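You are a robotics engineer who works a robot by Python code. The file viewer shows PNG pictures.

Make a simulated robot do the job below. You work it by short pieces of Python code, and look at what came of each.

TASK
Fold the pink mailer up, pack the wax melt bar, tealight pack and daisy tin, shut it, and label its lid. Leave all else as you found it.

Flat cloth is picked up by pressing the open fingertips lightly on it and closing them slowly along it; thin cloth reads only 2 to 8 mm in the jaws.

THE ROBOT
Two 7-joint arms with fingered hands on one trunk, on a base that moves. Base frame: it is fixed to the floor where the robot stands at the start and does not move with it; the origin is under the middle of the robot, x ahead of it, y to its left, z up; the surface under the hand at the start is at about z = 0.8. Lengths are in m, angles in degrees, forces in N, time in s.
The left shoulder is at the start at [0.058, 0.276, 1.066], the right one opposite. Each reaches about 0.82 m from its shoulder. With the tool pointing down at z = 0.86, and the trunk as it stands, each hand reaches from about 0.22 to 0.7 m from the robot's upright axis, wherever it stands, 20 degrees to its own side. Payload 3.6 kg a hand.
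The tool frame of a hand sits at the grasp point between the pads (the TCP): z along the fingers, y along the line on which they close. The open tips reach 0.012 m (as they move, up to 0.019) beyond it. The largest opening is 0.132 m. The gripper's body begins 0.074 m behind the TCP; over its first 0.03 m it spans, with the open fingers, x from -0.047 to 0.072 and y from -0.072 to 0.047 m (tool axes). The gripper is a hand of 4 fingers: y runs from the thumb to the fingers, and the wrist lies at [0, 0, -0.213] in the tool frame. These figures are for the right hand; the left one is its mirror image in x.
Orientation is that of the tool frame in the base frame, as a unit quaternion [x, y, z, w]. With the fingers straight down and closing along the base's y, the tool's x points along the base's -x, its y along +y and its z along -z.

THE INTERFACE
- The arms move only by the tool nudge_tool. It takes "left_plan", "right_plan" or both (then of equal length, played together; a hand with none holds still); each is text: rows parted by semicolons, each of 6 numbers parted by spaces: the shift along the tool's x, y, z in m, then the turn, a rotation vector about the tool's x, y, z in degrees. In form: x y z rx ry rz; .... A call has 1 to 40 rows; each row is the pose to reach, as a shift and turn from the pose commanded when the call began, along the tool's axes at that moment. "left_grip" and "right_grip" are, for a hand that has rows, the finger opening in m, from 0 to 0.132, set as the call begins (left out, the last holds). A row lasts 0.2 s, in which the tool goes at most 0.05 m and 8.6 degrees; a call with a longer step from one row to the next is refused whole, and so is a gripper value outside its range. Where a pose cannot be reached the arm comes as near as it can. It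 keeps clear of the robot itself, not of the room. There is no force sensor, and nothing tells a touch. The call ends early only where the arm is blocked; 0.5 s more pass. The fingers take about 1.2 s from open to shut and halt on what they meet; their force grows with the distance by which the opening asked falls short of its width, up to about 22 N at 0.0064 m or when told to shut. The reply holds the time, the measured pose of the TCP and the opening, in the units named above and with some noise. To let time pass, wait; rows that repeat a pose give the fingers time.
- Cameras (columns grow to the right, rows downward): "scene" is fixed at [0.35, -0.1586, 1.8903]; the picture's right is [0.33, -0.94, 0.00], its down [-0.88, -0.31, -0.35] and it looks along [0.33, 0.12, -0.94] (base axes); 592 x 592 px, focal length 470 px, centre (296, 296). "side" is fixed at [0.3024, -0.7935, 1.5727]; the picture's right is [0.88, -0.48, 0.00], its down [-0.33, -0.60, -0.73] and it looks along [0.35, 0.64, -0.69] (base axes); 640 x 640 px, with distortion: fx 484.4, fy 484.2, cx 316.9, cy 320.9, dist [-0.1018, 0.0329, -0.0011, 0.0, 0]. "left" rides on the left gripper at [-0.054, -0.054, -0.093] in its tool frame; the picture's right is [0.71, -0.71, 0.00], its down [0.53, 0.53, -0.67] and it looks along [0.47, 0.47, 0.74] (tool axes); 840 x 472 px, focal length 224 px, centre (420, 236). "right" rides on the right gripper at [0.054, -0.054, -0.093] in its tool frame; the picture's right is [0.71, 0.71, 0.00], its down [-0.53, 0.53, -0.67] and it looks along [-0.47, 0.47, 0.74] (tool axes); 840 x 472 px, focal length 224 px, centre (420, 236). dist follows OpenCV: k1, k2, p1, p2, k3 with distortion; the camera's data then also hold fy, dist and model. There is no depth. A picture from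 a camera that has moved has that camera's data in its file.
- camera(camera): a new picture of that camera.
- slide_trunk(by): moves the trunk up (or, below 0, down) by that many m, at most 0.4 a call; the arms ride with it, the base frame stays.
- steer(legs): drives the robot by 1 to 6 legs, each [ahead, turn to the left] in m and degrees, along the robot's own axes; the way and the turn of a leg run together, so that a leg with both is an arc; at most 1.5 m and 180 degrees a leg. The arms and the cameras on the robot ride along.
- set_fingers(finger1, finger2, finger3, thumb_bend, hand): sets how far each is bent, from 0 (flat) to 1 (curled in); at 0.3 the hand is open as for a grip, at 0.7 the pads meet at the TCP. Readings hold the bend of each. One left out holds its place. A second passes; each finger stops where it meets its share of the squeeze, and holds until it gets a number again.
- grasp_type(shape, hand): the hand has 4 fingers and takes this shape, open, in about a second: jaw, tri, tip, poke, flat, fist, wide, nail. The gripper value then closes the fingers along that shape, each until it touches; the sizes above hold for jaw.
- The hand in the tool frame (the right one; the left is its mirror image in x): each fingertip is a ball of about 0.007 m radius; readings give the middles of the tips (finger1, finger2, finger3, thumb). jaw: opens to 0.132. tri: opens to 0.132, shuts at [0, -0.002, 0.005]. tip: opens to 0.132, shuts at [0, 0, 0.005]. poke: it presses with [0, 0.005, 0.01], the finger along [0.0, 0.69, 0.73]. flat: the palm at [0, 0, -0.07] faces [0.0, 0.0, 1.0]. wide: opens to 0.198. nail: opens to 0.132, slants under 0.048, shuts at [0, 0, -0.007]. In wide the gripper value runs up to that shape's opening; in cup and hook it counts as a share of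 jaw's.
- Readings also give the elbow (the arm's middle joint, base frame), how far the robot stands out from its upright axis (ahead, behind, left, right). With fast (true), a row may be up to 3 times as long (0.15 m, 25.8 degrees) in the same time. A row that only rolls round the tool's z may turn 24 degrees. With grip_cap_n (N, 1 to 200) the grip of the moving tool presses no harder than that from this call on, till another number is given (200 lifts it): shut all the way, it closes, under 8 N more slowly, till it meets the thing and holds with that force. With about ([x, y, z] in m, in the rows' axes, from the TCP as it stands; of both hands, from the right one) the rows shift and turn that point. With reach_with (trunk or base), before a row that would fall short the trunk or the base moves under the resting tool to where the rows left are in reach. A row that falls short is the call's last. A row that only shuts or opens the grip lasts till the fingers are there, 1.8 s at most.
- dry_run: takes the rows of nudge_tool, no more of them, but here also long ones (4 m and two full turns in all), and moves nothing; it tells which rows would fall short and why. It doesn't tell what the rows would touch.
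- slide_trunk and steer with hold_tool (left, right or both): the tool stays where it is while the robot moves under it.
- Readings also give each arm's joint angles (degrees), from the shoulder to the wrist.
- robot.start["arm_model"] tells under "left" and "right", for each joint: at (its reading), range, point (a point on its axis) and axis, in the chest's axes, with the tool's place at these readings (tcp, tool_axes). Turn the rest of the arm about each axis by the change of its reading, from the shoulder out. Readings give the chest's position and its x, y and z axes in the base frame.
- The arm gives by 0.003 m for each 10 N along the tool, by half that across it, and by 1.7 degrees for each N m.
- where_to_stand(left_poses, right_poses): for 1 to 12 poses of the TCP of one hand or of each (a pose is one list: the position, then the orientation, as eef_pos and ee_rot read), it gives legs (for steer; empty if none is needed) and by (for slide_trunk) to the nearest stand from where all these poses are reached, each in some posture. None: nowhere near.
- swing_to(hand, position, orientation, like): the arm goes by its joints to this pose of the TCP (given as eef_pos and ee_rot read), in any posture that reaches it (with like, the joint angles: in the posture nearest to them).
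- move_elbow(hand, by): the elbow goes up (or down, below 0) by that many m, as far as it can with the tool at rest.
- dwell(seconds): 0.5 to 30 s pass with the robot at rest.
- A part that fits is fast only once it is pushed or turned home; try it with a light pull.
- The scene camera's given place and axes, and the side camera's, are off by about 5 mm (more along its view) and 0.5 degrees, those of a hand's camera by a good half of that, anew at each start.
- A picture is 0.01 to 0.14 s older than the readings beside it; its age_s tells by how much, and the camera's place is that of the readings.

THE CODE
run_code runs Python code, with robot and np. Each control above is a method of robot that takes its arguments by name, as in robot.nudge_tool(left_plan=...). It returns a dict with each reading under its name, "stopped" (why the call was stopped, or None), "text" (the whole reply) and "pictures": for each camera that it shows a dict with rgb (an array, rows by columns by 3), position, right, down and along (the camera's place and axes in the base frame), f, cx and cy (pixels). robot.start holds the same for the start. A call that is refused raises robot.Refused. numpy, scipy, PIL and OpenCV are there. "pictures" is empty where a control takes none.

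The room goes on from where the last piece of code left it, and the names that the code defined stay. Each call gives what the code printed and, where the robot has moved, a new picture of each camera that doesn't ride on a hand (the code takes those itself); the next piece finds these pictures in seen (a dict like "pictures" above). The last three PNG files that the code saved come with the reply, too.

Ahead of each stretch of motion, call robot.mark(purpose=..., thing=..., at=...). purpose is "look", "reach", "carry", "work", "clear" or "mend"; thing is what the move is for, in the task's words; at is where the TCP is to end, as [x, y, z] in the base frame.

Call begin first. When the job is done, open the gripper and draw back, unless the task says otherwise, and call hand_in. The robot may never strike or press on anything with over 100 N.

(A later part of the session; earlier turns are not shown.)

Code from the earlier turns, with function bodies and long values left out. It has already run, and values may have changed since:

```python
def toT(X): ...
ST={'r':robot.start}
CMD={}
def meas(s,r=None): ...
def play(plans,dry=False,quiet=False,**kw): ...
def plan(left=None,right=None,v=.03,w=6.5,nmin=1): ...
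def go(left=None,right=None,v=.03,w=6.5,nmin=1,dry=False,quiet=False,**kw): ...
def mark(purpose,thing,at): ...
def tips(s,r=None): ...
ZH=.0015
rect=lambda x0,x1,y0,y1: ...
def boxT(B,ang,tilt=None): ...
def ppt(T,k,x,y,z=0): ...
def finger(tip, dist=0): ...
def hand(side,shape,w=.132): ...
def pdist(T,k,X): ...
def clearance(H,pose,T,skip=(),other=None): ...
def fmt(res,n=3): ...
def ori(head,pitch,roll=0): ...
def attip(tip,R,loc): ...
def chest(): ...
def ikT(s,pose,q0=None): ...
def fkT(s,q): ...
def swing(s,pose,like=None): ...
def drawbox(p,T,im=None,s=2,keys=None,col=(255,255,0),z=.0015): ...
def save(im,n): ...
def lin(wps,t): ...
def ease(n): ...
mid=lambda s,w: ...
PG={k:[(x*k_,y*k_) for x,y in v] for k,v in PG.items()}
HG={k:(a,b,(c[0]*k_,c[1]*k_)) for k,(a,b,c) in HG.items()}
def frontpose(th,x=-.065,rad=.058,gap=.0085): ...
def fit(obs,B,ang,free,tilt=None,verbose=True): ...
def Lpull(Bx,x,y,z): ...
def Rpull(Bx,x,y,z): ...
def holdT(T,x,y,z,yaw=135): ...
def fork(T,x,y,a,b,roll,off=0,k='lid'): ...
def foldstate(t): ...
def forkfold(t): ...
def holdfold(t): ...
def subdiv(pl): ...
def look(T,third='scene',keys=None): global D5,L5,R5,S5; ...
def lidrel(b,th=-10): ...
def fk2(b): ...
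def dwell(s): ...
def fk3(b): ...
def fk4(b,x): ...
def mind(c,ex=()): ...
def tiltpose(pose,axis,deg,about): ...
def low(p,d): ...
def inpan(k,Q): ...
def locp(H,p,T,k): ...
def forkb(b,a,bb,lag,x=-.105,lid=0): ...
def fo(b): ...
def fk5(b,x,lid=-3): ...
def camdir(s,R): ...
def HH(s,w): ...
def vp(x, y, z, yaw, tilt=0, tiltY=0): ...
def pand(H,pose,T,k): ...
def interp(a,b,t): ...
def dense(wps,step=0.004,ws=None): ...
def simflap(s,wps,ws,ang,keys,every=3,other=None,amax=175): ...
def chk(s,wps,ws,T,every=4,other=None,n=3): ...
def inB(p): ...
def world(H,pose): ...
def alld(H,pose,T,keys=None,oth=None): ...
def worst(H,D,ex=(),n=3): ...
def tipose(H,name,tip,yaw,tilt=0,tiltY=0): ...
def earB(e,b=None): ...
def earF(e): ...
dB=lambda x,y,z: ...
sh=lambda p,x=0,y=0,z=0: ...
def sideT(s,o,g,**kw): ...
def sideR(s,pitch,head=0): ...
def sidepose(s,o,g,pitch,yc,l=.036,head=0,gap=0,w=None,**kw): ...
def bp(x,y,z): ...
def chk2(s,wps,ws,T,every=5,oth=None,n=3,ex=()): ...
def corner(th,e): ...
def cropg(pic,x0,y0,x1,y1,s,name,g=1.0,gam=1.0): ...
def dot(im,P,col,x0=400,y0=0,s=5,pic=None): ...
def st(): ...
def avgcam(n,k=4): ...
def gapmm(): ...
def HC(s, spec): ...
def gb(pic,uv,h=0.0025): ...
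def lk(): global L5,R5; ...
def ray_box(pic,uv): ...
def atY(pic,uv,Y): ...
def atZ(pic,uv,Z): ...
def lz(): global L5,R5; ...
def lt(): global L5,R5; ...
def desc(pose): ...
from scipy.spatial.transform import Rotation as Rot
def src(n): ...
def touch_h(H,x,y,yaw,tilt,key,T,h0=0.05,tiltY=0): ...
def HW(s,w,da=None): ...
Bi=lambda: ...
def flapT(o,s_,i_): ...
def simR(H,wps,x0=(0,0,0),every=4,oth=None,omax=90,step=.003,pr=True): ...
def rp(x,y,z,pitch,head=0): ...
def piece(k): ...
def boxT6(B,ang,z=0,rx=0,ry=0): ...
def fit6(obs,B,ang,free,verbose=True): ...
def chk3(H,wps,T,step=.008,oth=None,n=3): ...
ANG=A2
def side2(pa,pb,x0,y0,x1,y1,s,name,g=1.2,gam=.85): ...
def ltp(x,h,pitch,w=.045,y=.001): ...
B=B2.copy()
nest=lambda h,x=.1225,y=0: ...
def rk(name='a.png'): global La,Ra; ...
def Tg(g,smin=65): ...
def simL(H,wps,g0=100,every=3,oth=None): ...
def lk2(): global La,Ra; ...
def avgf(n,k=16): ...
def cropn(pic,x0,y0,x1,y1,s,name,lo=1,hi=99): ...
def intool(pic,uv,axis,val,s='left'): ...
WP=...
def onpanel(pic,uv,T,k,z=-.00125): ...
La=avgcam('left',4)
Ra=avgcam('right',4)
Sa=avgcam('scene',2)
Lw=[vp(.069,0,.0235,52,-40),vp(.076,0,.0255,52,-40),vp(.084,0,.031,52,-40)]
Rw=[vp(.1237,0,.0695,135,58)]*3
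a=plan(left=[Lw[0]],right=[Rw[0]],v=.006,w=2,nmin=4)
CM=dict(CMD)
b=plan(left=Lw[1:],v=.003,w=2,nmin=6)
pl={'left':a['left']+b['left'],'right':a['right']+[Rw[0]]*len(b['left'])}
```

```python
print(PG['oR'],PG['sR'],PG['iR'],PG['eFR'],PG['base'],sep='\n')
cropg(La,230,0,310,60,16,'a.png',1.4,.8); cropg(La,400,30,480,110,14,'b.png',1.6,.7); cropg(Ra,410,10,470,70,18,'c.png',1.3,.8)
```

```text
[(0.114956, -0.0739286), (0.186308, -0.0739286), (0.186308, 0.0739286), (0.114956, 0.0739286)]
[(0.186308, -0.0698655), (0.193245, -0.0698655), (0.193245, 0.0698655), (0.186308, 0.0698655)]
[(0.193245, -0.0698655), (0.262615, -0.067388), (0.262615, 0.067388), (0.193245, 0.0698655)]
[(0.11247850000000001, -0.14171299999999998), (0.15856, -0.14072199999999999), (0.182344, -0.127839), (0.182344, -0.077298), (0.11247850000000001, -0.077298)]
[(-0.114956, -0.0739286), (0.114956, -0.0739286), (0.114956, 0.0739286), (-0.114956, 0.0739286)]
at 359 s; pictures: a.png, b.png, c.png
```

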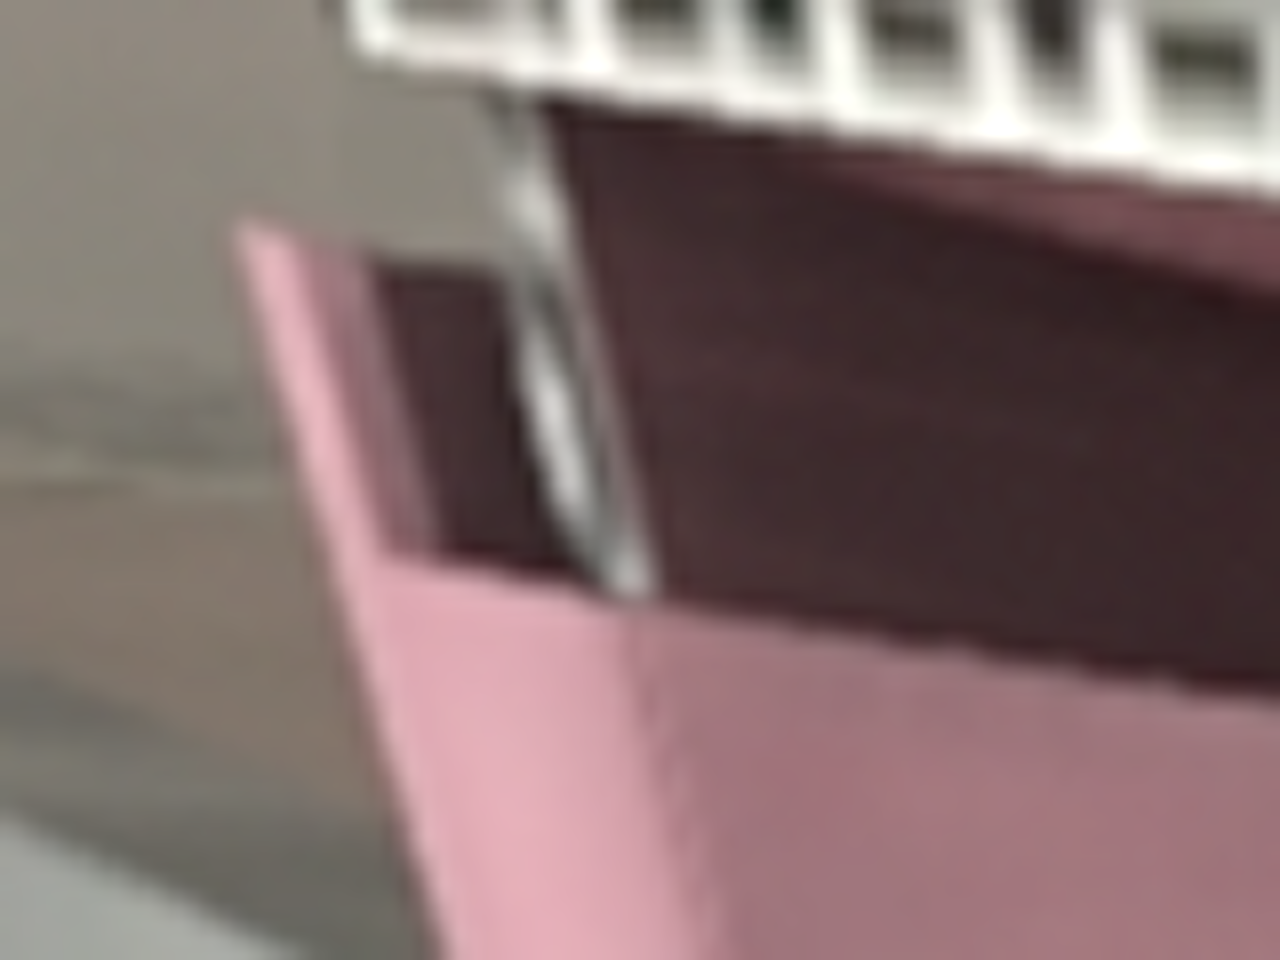

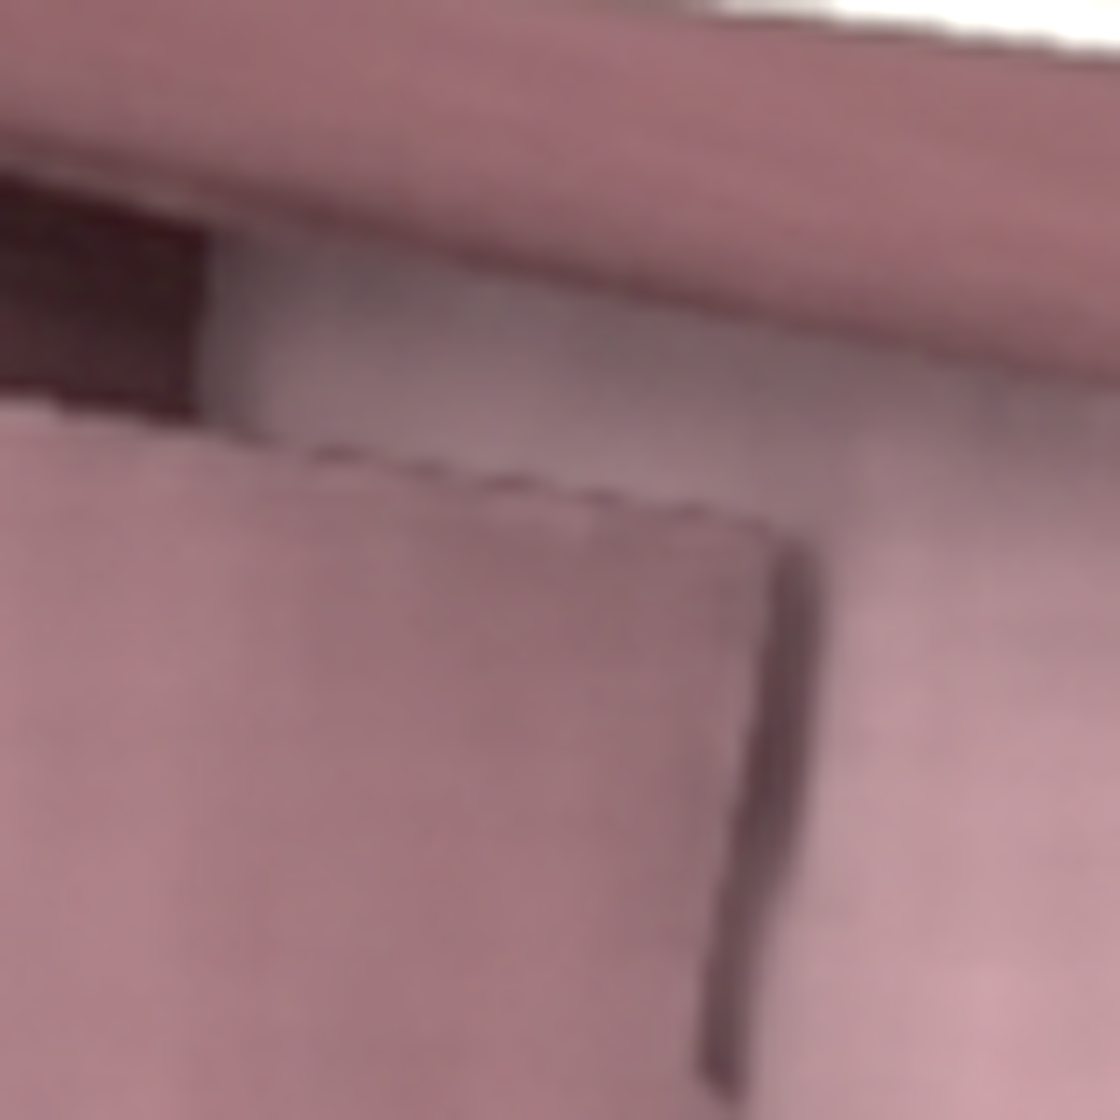

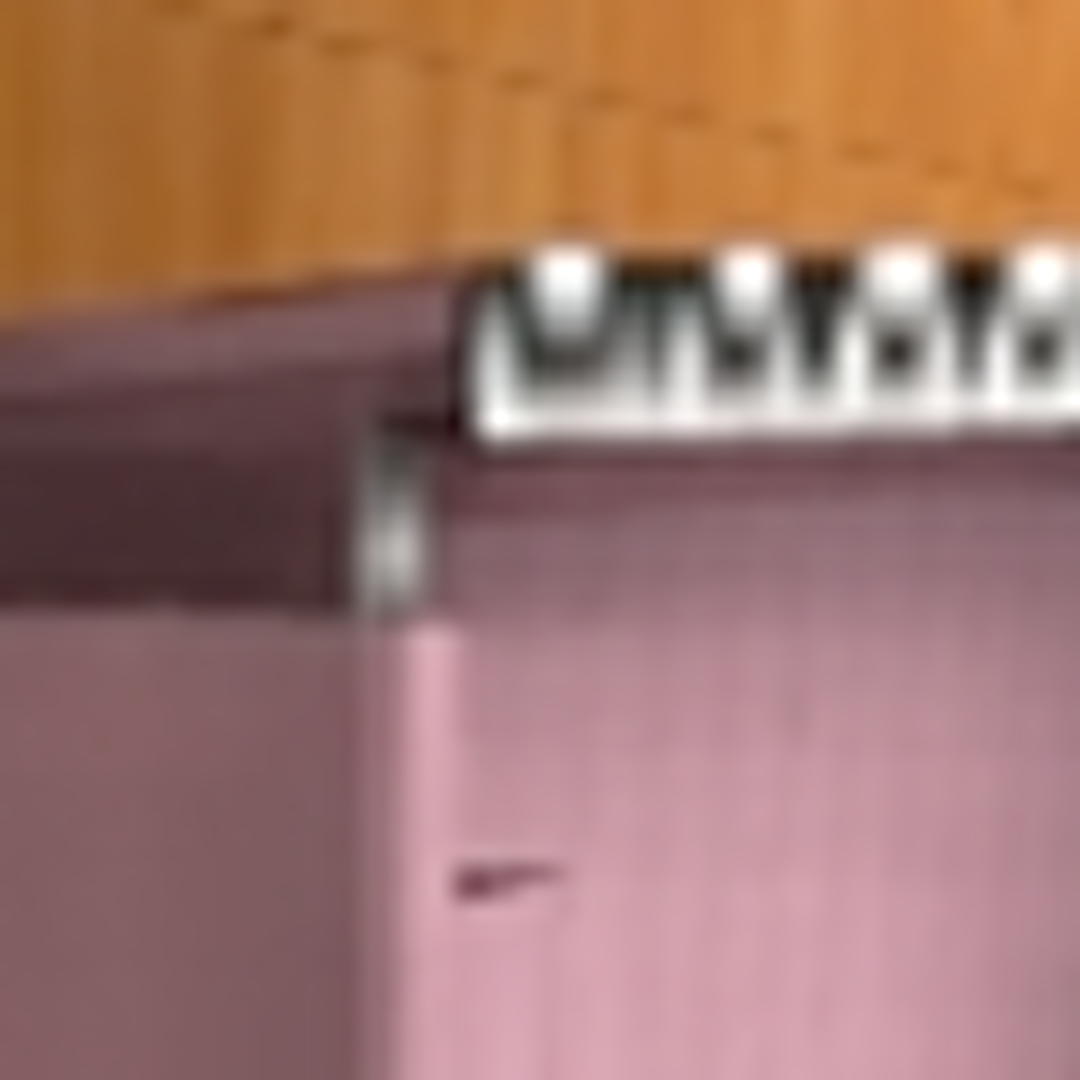

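```python
mark('work','pink mailer: right inner wall',bp(.090,0,.038))
r=go(left=[vp(.090,0,.038,52,-40)],v=.003,w=2); st(); lk2()
```

```text
TEXT ["left joints allow a turn about the tool's z of: [360.0, -190.0]"]
left p [ 0.5206 -0.3475  0.8356] err mm [-0.8  6.9 -2.4] rot err [0.6 0.1 0.2] w 0.0185 q [26.9, 27.0, -60.5, 100.9, 56.2, -54.4, 19.1] elbow [0.363 0.033 1.032]
R [0.1282 0.0029 0.0715] f1 [ 0.1172 -0.0085  0.078 ]  L [ 0.0831 -0.0006  0.0356] [array([ 0.0942, -0.0092,  0.0397]), array([0.0924, 0.0102, 0.0376]), array([0.0765, 0.0088, 0.024 ])]
at 360 s; pictures: scene, side, a.png, b.png, c.png
```

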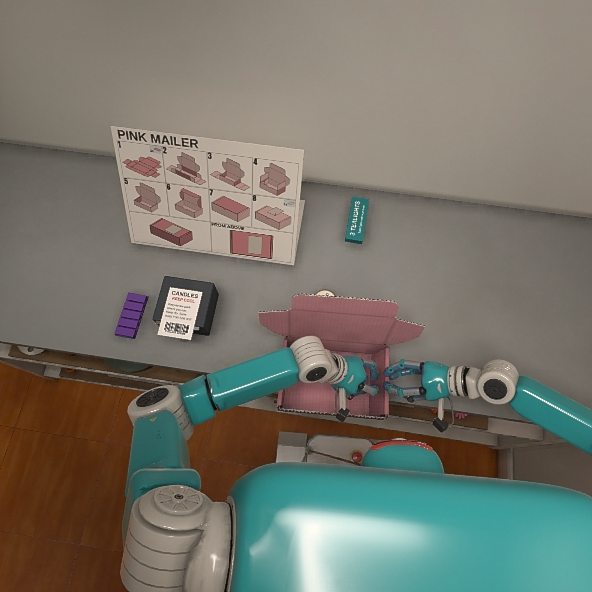

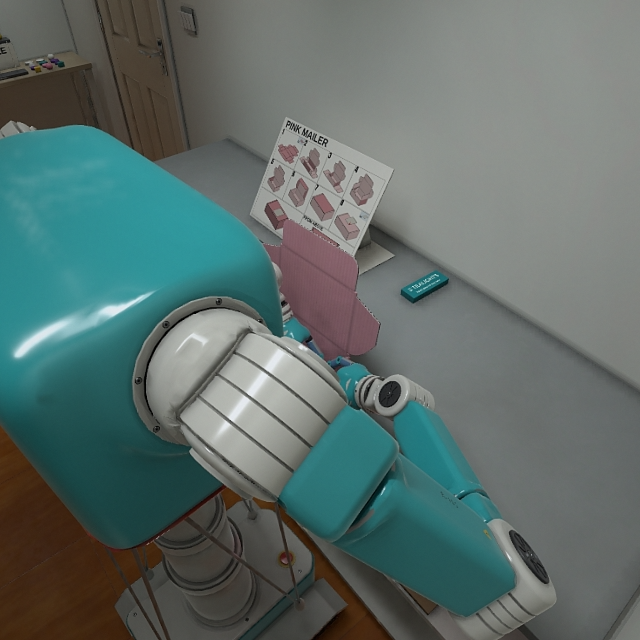

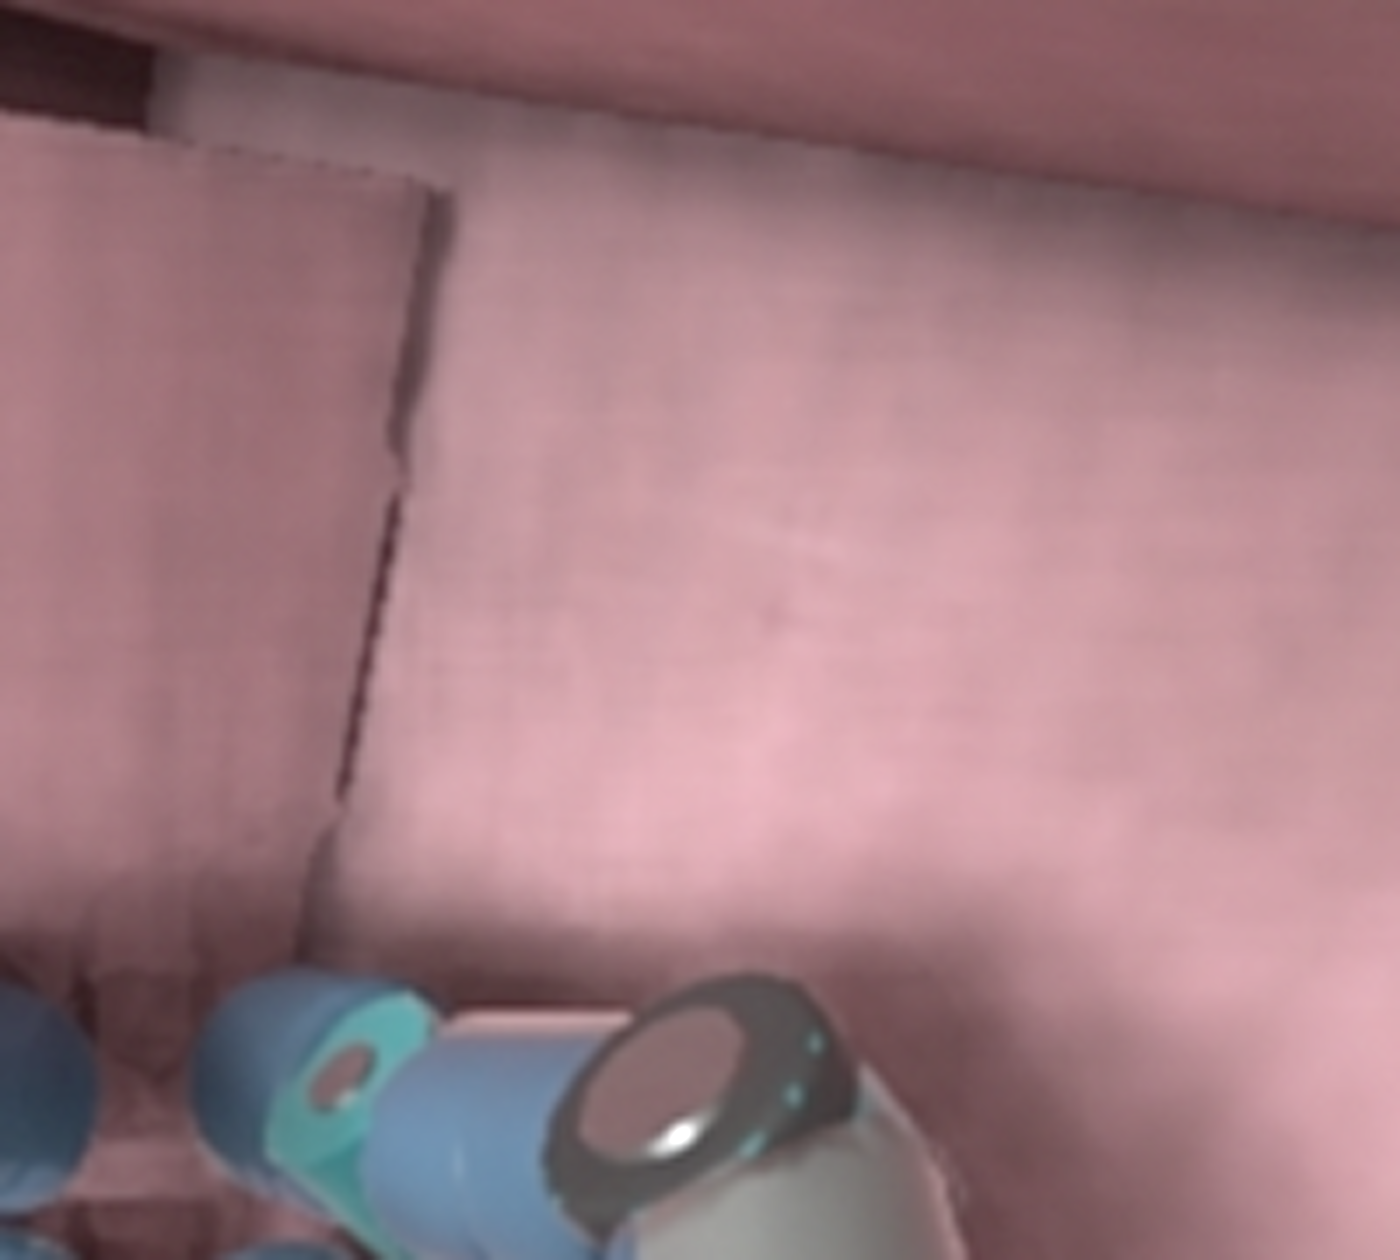

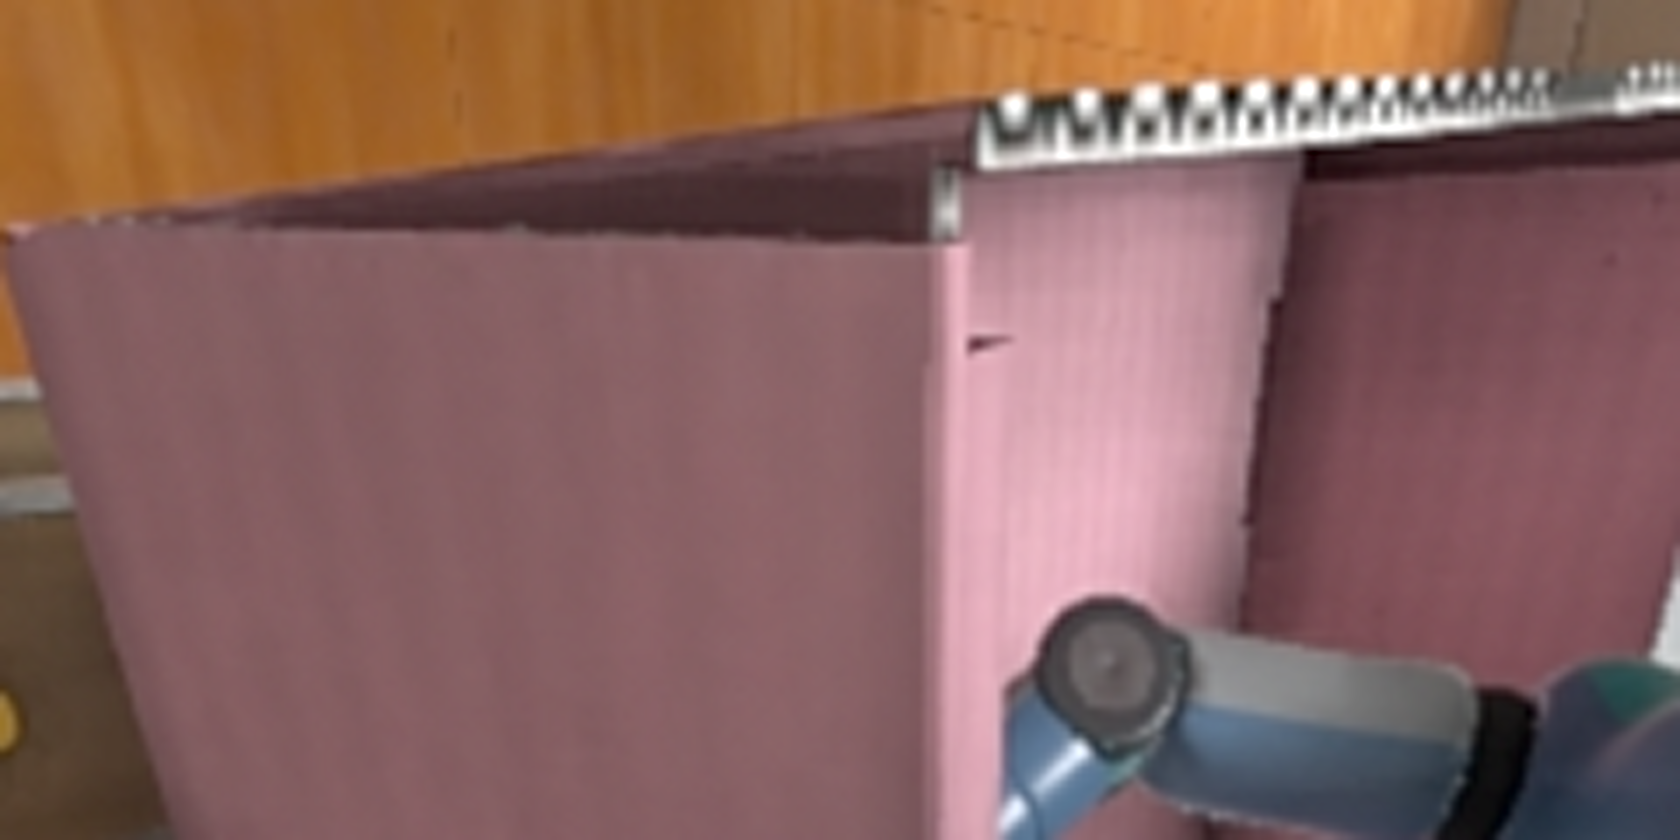

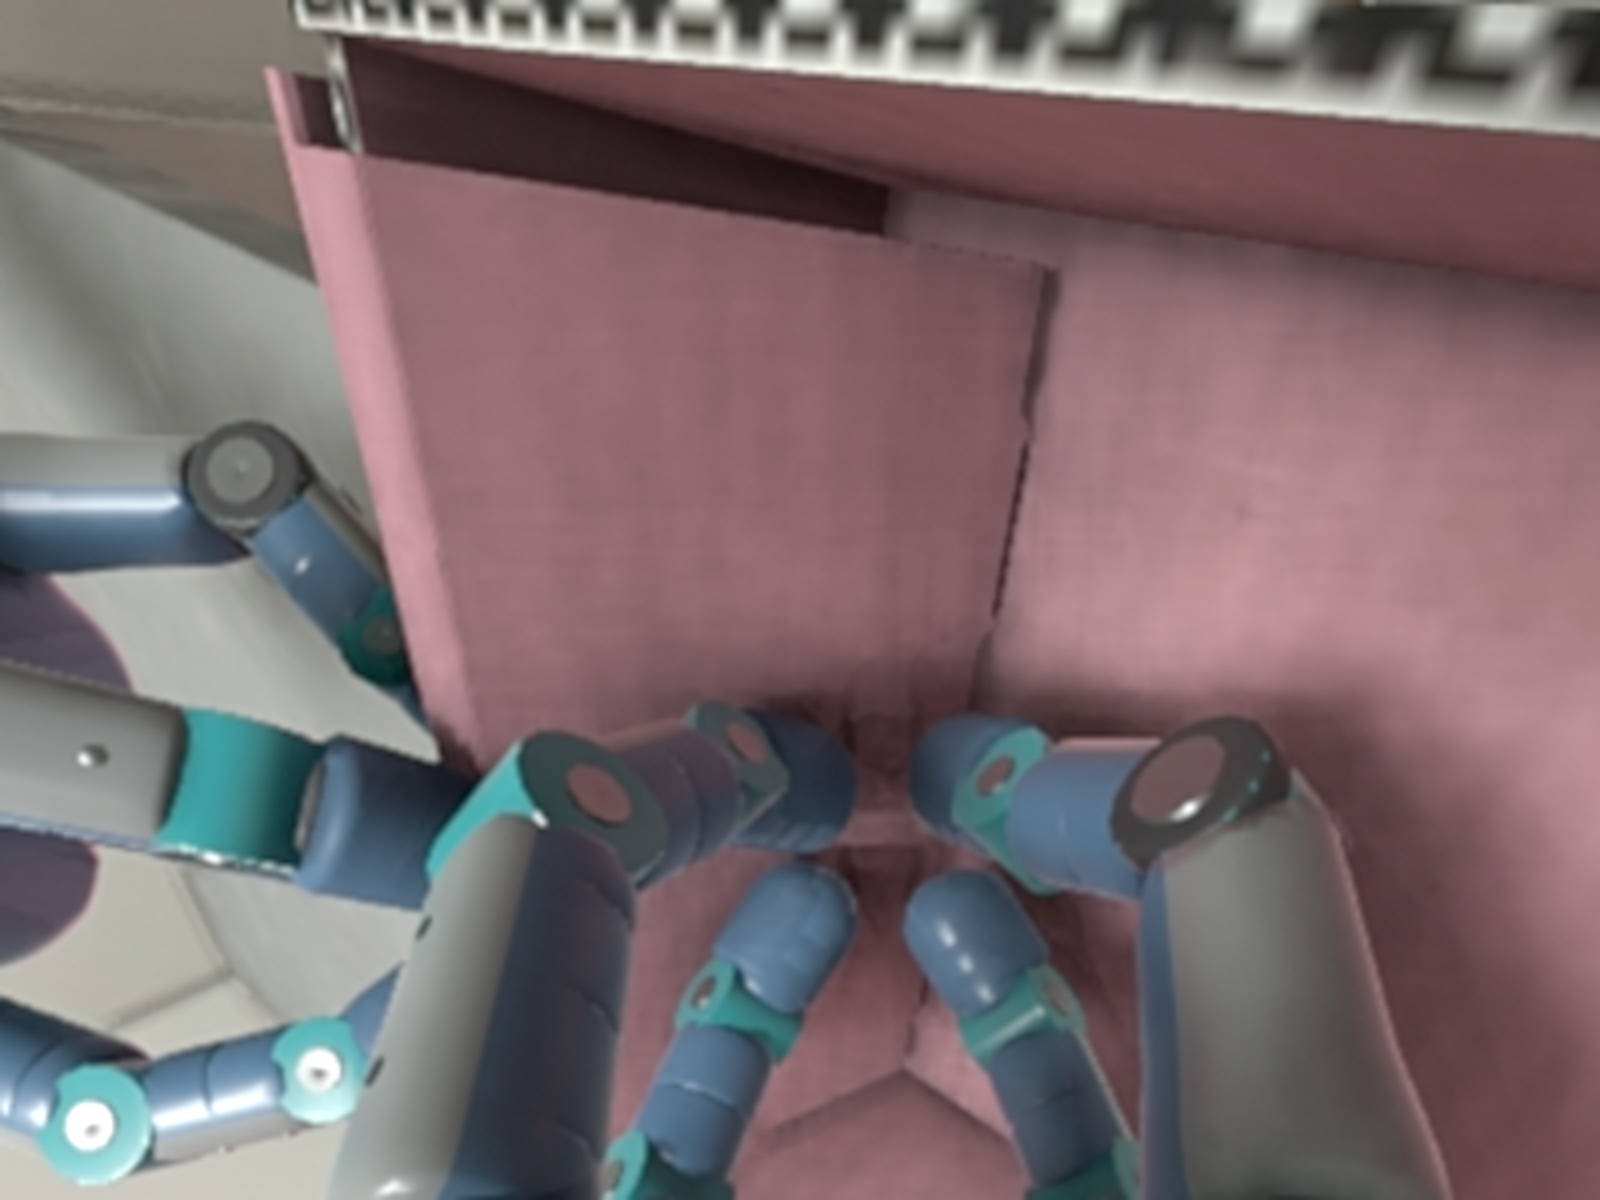

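```python
cropg(La,250,0,330,60,16,'a.png',1.4,.8); cropg(La,250,150,370,290,9,'b.png',1.4,.75); cropg(Ra,370,150,500,310,8,'c.png',1.3,.8)
import glob
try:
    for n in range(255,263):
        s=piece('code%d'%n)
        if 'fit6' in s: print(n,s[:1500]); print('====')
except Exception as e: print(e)
```

```text
at 360 s; pictures: a.png, b.png, c.png
```

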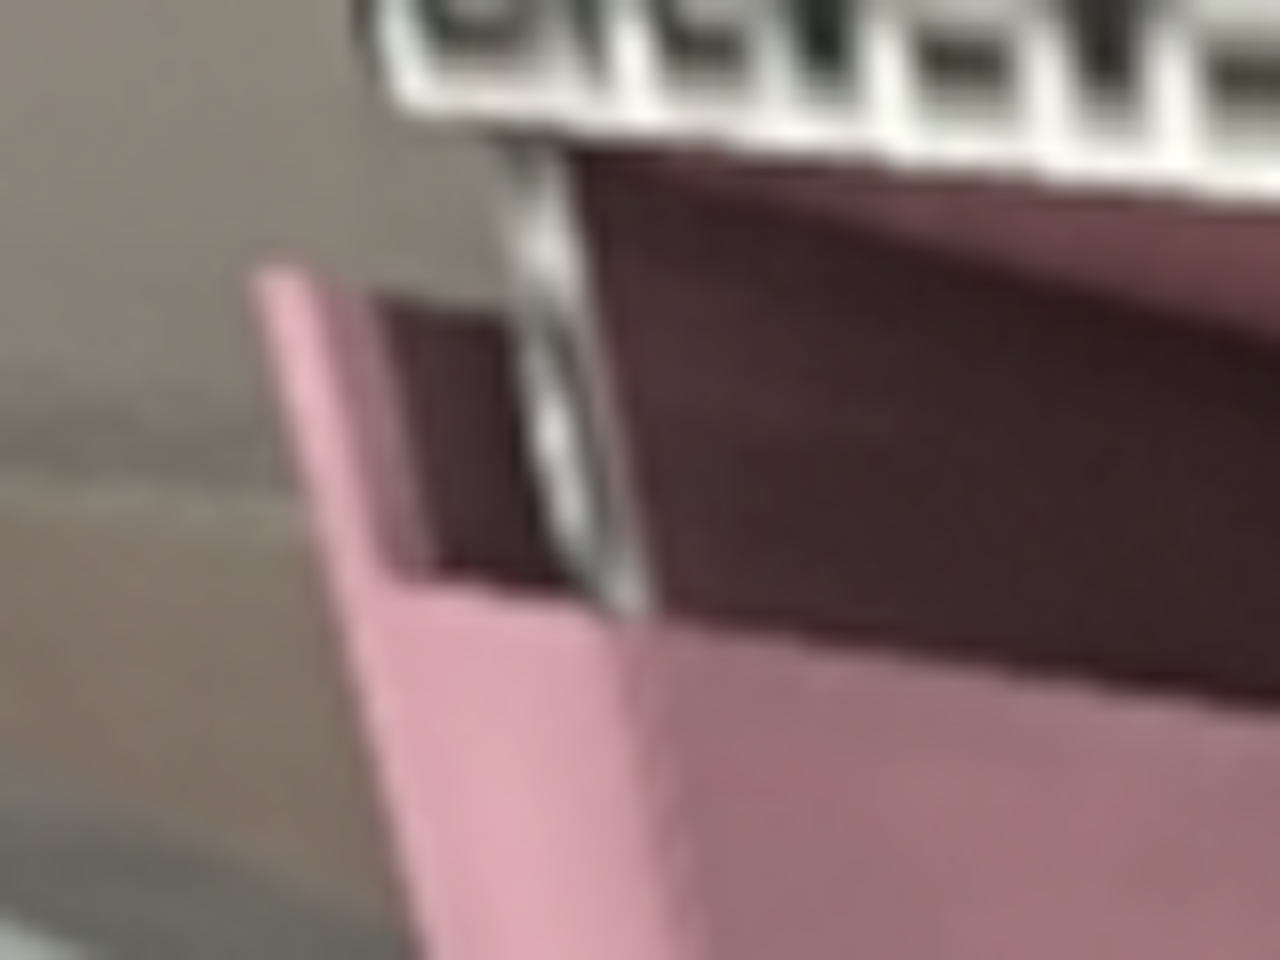

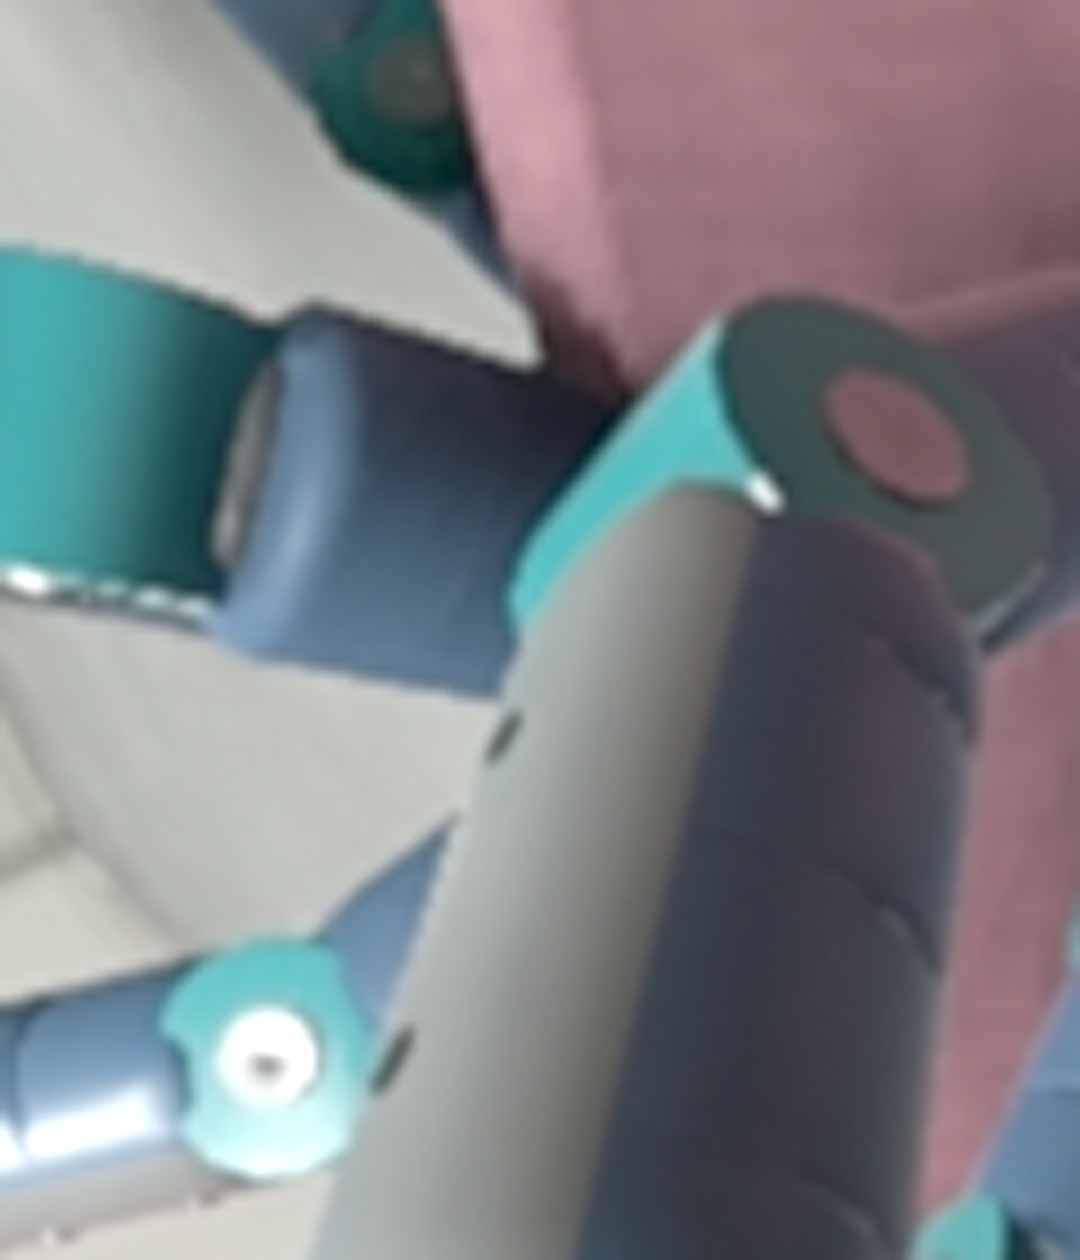

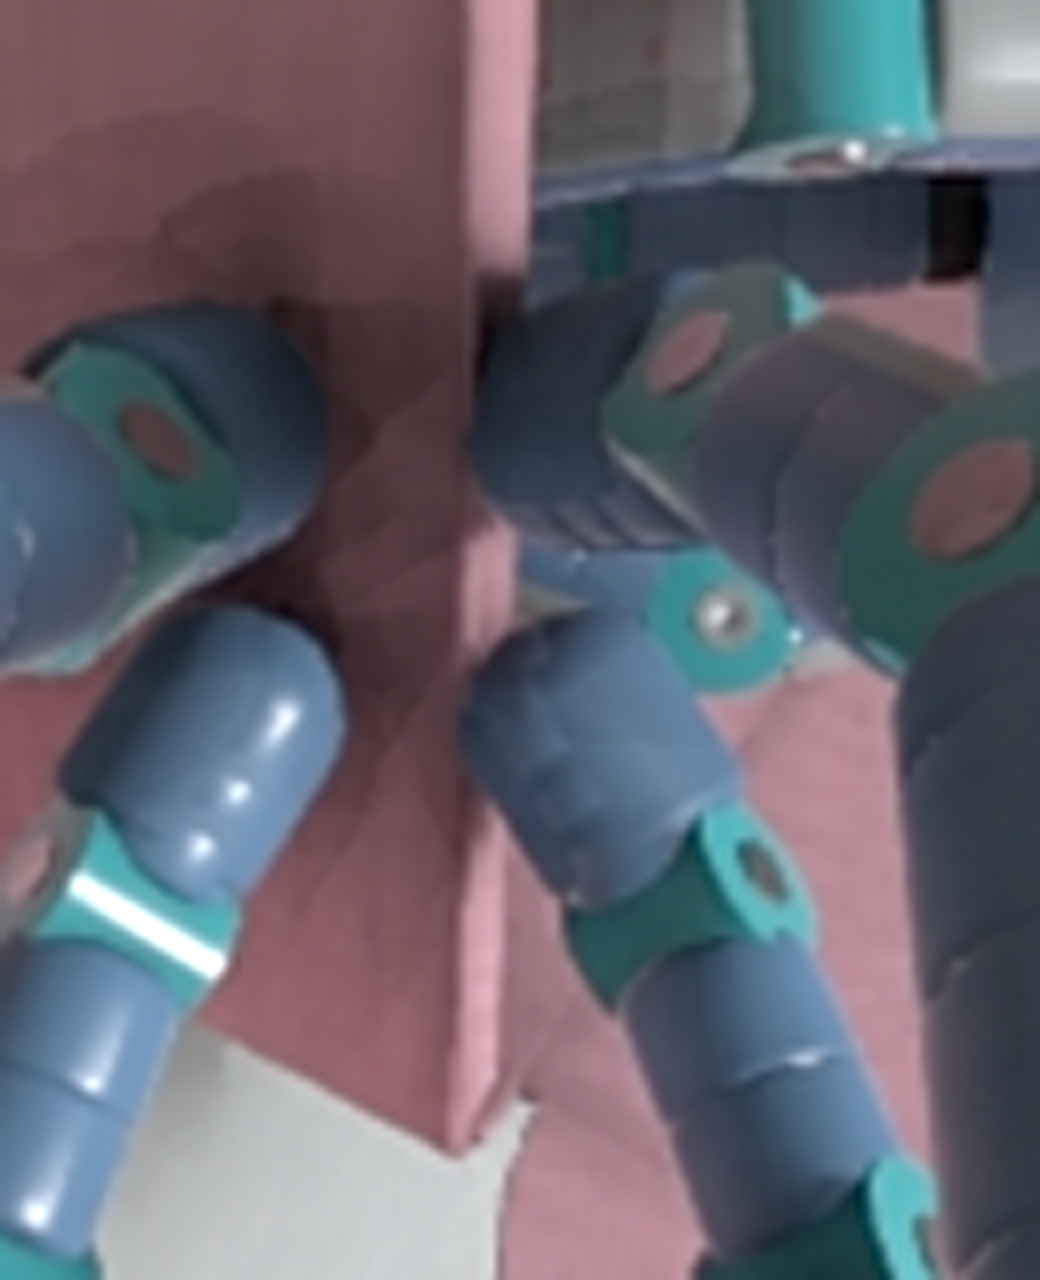

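```python
h=.00125
oL_=[(La,'oR',(.186308,-.0739286,0),(270,18.1)),(La,'sR',(.193245,-.0698655,-h),(288.4,38.4)),(La,'iR',(.262615,-.067388,-h),(461.2,66.5)),
     (La,'eFR',(.1124785,-.077298,h),(422,47)),(La,'f',(.1124785,-.144686,h),(275,6.9)),(La,'iR',(.262615,.067388,-h),(426.2,267),.5)]
oR_=[(Ra,'oR',(.114956,-.0739286,-h),(296.7,43.1)),(Ra,'oR',(.186308,-.0739286,-h),(428.6,44.7)),(Ra,'oR',(.186308,.0739286,-h),(426.3,294.8)),(Ra,'f',(.1124785,-.144686,h),(435,34))]
A0=dict(ANG,sR=100,iR=64)
BL,AL,eL=fit6(oL_,B,A0,['u','v','h','z','sR','iR','oR'])
BR,AR,eR=fit6(oR_,B,A0,['u','v','h','z','oR'])
BB,AB,eB=fit6(oL_+oR_,B,A0,['u','v','h','z','sR','iR','oR','f'])
for nm,(b_,a_,e_) in {'L':(BL,AL,eL),'R':(BR,AR,eR),'both':(BB,AB,eB)}.items():
    Ti=np.linalg.inv(boxT6(b_,a_,**e_)['base'])
    print(nm,'R tips',np.round([(Ti@np.r_[t,1])[:3] for t in tips('right')],4).tolist(),'\n  L tips',np.round([(Ti@np.r_[t,1])[:3] for t in tips('left')],4).tolist())
    T=boxT6(b_,a_,**e_); print('  i hinge',(Ti@np.r_[ppt(T,'sR',.193245,0,0),1])[:3],'foot',(Ti@np.r_[ppt(T,'iR',.262615,0,0),1])[:3])
```

```text
{'u': 516.0, 'v': -268.9, 'h': 4.2, 'z': -1.0, 'sR': 99.4, 'iR': 64.1, 'oR': 90.6} res [ 0.3  0.6 -0.2  0.8  0.2 -0.   0.3 -1.5 -0.3  0.2  0.3 -0.7]
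{'u': 516.2, 'v': -270.8, 'h': 3.3, 'z': 0.5, 'oR': 88.5} res [-0.2 -0.   0.   0.3 -0.1 -0.1  0.2 -0.2]
{'u': 517.7, 'v': -269.8, 'h': 3.0, 'z': -0.5, 'sR': 109.9, 'iR': 52.7, 'oR': 89.0, 'f': 86.2} res [-0.7  0.3 -0.5  0.4  0.8 -0.   0.3 -2.  -0.4 -0.4 -0.5 -1.1  0.2  0.7  0.1  1.1 -0.4 -0.8 -0.1  0.4]
L R tips [[0.1126, -0.0104, 0.079], [0.1139, 0.0119, 0.0791], [0.1266, 0.0117, 0.0605], [0.1242, -0.0107, 0.0602]] 
  L tips [[0.0895, -0.0102, 0.0407], [0.0885, 0.0092, 0.0386], [0.0725, 0.0084, 0.025], [0.074, -0.0133, 0.0267]]
  i hinge [0.1074 0.     0.0716] foot [0.0884 0.     0.0049]
R R tips [[0.1108, -0.0086, 0.0774], [0.1117, 0.0137, 0.0775], [0.1245, 0.0137, 0.0589], [0.1225, -0.0087, 0.0586]] 
  L tips [[0.0878, -0.0088, 0.0391], [0.0864, 0.0106, 0.037], [0.0705, 0.0096, 0.0234], [0.0723, -0.0122, 0.0251]]
  i hinge [0.1099 0.     0.0718] foot [0.0891 0.     0.0056]
both R tips [[0.1117, -0.0097, 0.0785], [0.1126, 0.0126, 0.0785], [0.1253, 0.0126, 0.06], [0.1234, -0.0098, 0.0597]] 
  L tips [[0.0887, -0.01, 0.0402], [0.0872, 0.0094, 0.0381], [0.0713, 0.0083, 0.0245], [0.0732, -0.0134, 0.0261]]
  i hinge [0.1096 0.     0.0706] foot [0.0878 0.     0.0048]
at 360 s; pictures: none, as the robot has not moved
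```

```python
print(ST['r']['text'])
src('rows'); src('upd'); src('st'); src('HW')
for x in (.092,.10,.11):
    go(left=[vp(x,0,.038,52,-40)],v=.003,w=2,dry=True)
```

```text
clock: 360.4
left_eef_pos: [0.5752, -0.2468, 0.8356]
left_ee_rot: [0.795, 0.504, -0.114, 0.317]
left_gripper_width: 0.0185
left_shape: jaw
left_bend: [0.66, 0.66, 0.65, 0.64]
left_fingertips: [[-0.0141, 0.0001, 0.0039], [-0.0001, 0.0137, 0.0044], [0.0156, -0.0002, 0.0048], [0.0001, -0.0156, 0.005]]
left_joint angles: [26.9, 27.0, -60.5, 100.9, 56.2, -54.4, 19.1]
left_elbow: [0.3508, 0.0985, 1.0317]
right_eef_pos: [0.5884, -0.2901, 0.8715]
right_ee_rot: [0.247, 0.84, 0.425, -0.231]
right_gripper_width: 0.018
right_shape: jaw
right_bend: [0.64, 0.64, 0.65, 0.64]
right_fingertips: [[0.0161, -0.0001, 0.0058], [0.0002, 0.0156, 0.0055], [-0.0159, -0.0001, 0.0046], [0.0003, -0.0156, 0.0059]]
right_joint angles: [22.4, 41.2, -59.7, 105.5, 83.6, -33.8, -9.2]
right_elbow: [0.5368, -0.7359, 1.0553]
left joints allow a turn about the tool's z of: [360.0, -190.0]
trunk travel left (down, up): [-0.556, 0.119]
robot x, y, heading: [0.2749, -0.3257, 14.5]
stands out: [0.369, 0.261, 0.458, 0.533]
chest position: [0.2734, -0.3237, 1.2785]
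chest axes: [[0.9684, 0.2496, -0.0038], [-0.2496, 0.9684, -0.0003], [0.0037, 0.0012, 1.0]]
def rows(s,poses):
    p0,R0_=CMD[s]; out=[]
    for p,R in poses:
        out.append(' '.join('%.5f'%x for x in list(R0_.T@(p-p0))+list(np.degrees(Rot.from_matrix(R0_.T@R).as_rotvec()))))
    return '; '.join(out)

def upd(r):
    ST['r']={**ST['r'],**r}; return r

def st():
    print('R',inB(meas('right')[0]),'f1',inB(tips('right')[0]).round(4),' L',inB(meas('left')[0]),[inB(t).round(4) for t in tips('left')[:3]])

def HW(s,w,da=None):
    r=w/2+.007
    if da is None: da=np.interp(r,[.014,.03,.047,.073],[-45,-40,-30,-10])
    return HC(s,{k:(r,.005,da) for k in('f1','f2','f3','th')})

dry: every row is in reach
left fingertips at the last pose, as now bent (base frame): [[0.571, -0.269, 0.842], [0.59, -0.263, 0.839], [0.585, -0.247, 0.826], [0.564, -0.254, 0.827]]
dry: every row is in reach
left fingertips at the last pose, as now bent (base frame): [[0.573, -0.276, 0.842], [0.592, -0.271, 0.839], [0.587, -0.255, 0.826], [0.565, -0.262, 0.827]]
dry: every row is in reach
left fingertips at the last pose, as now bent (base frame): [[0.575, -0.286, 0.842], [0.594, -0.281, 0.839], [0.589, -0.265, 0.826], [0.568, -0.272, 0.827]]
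at 360 s; pictures: scene, side
```

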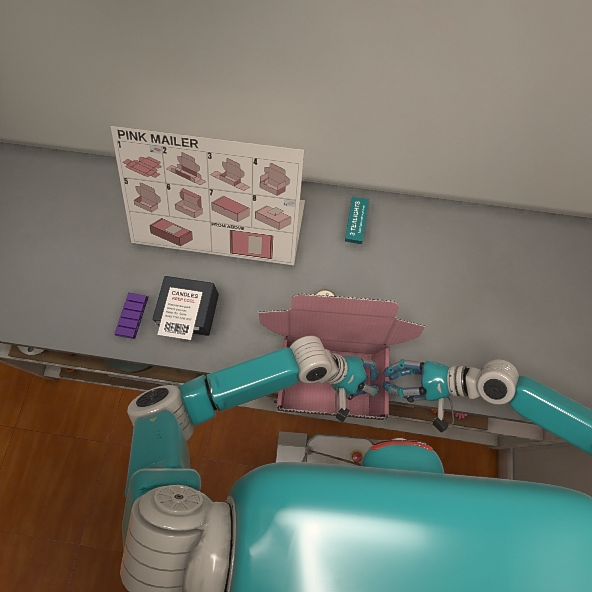

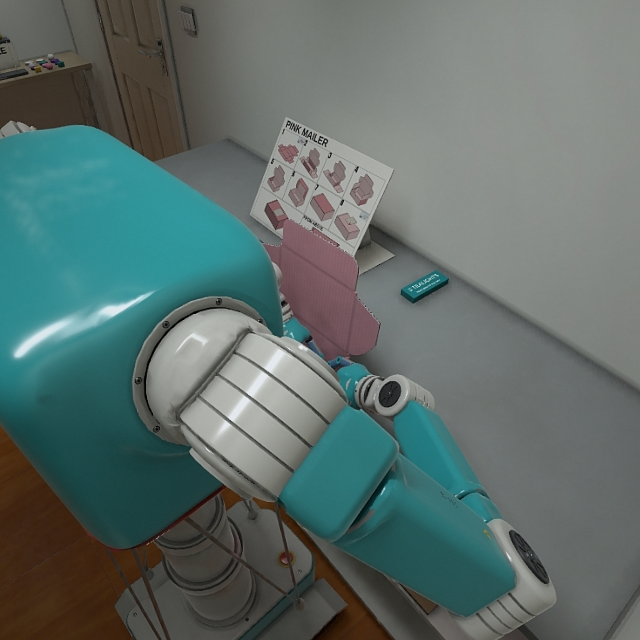

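```python
import re,ast
def truecmd(s,n=10):
    rng=np.random.default_rng(0); ft=np.array(ST['r'][s+'_fingertips']); p,R=CMD[s]; out=[]
    for k in range(n):
        d=rng.uniform(-.001,.001,3)
        t=robot.dry_run(**{s+'_plan':'%.5f %.5f %.5f 0 0 0'%tuple(d)})['text']
        m=[l for l in t.split('\n') if l.startswith(s+' fingertips')][0]
        P=np.array([toT(np.array(x)) for x in ast.literal_eval(m.split(': ')[1])])
        out.append(P.mean(0)-R@(ft.mean(0)+d))
    return np.mean(out,0)
for s in('left','right'):
    c=truecmd(s); print(s,'true cmd',inB(c).round(4),'my cmd',inB(CMD[s][0]).round(4),'meas',inB(meas(s)[0]).round(4))
    R=CMD[s][1]; d=R.T@(meas(s)[0]-c); F=R@(d*np.array([6667,6667,3333])); print('  force on hand, box axes',(boxT(B,{})['base'][:3,:3].T@F).round(1))
    print('  rot err box axes',(boxT(B,{})['base'][:3,:3].T@np.degrees(Rot.from_matrix(meas(s)[1]@R.T).as_rotvec())).round(2))
```

```text
left true cmd [ 0.0904 -0.0008  0.0373] my cmd [ 0.09  -0.     0.038] meas [ 0.0831 -0.0006  0.0356]
  force on hand, box axes [-41.7   1.5 -20.2]
  rot err box axes [-0.1   0.62  0.15]
right true cmd [0.1238 0.0004 0.0685] my cmd [ 0.1237 -0.      0.0695] meas [0.1282 0.0029 0.0715]
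  force on hand, box axes [14.4 16.8 10.4]
  rot err box axes [ 0.07 -0.16 -0.37]
at 360 s; pictures: scene, side
```

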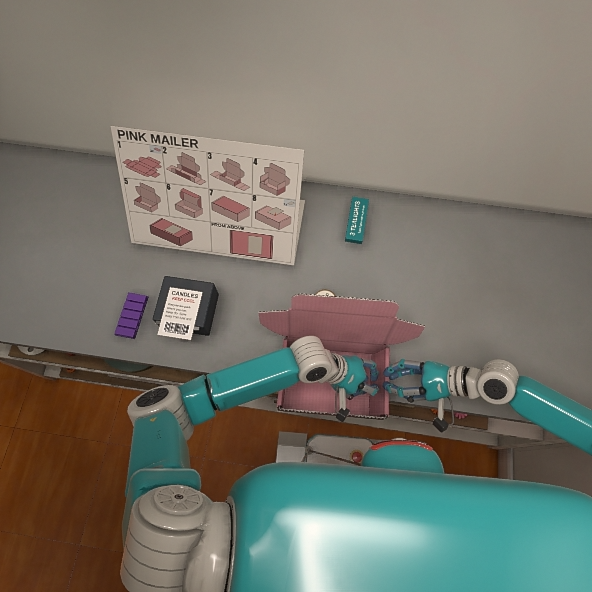

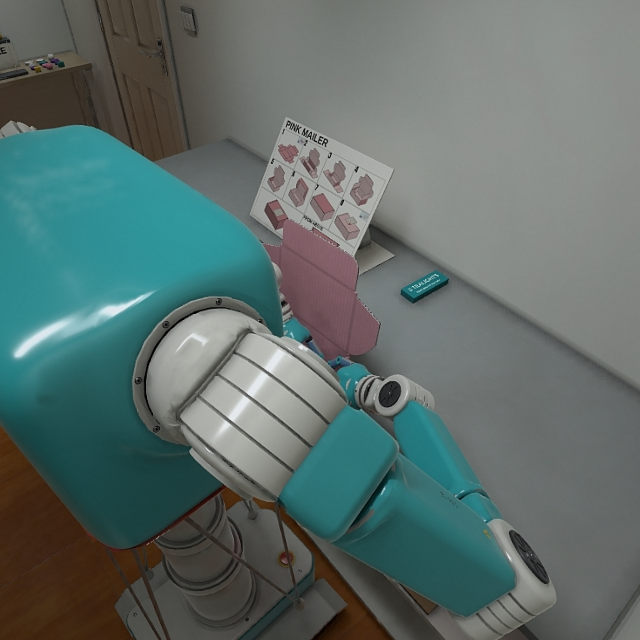

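```python
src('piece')
ok=[]
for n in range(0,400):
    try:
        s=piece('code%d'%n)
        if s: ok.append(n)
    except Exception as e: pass
print(ok[:5],ok[-10:],len(ok))
```

```text
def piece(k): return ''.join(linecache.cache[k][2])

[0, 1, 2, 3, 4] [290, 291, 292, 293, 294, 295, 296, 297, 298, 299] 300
at 360 s; pictures: none, as the robot has not moved
```

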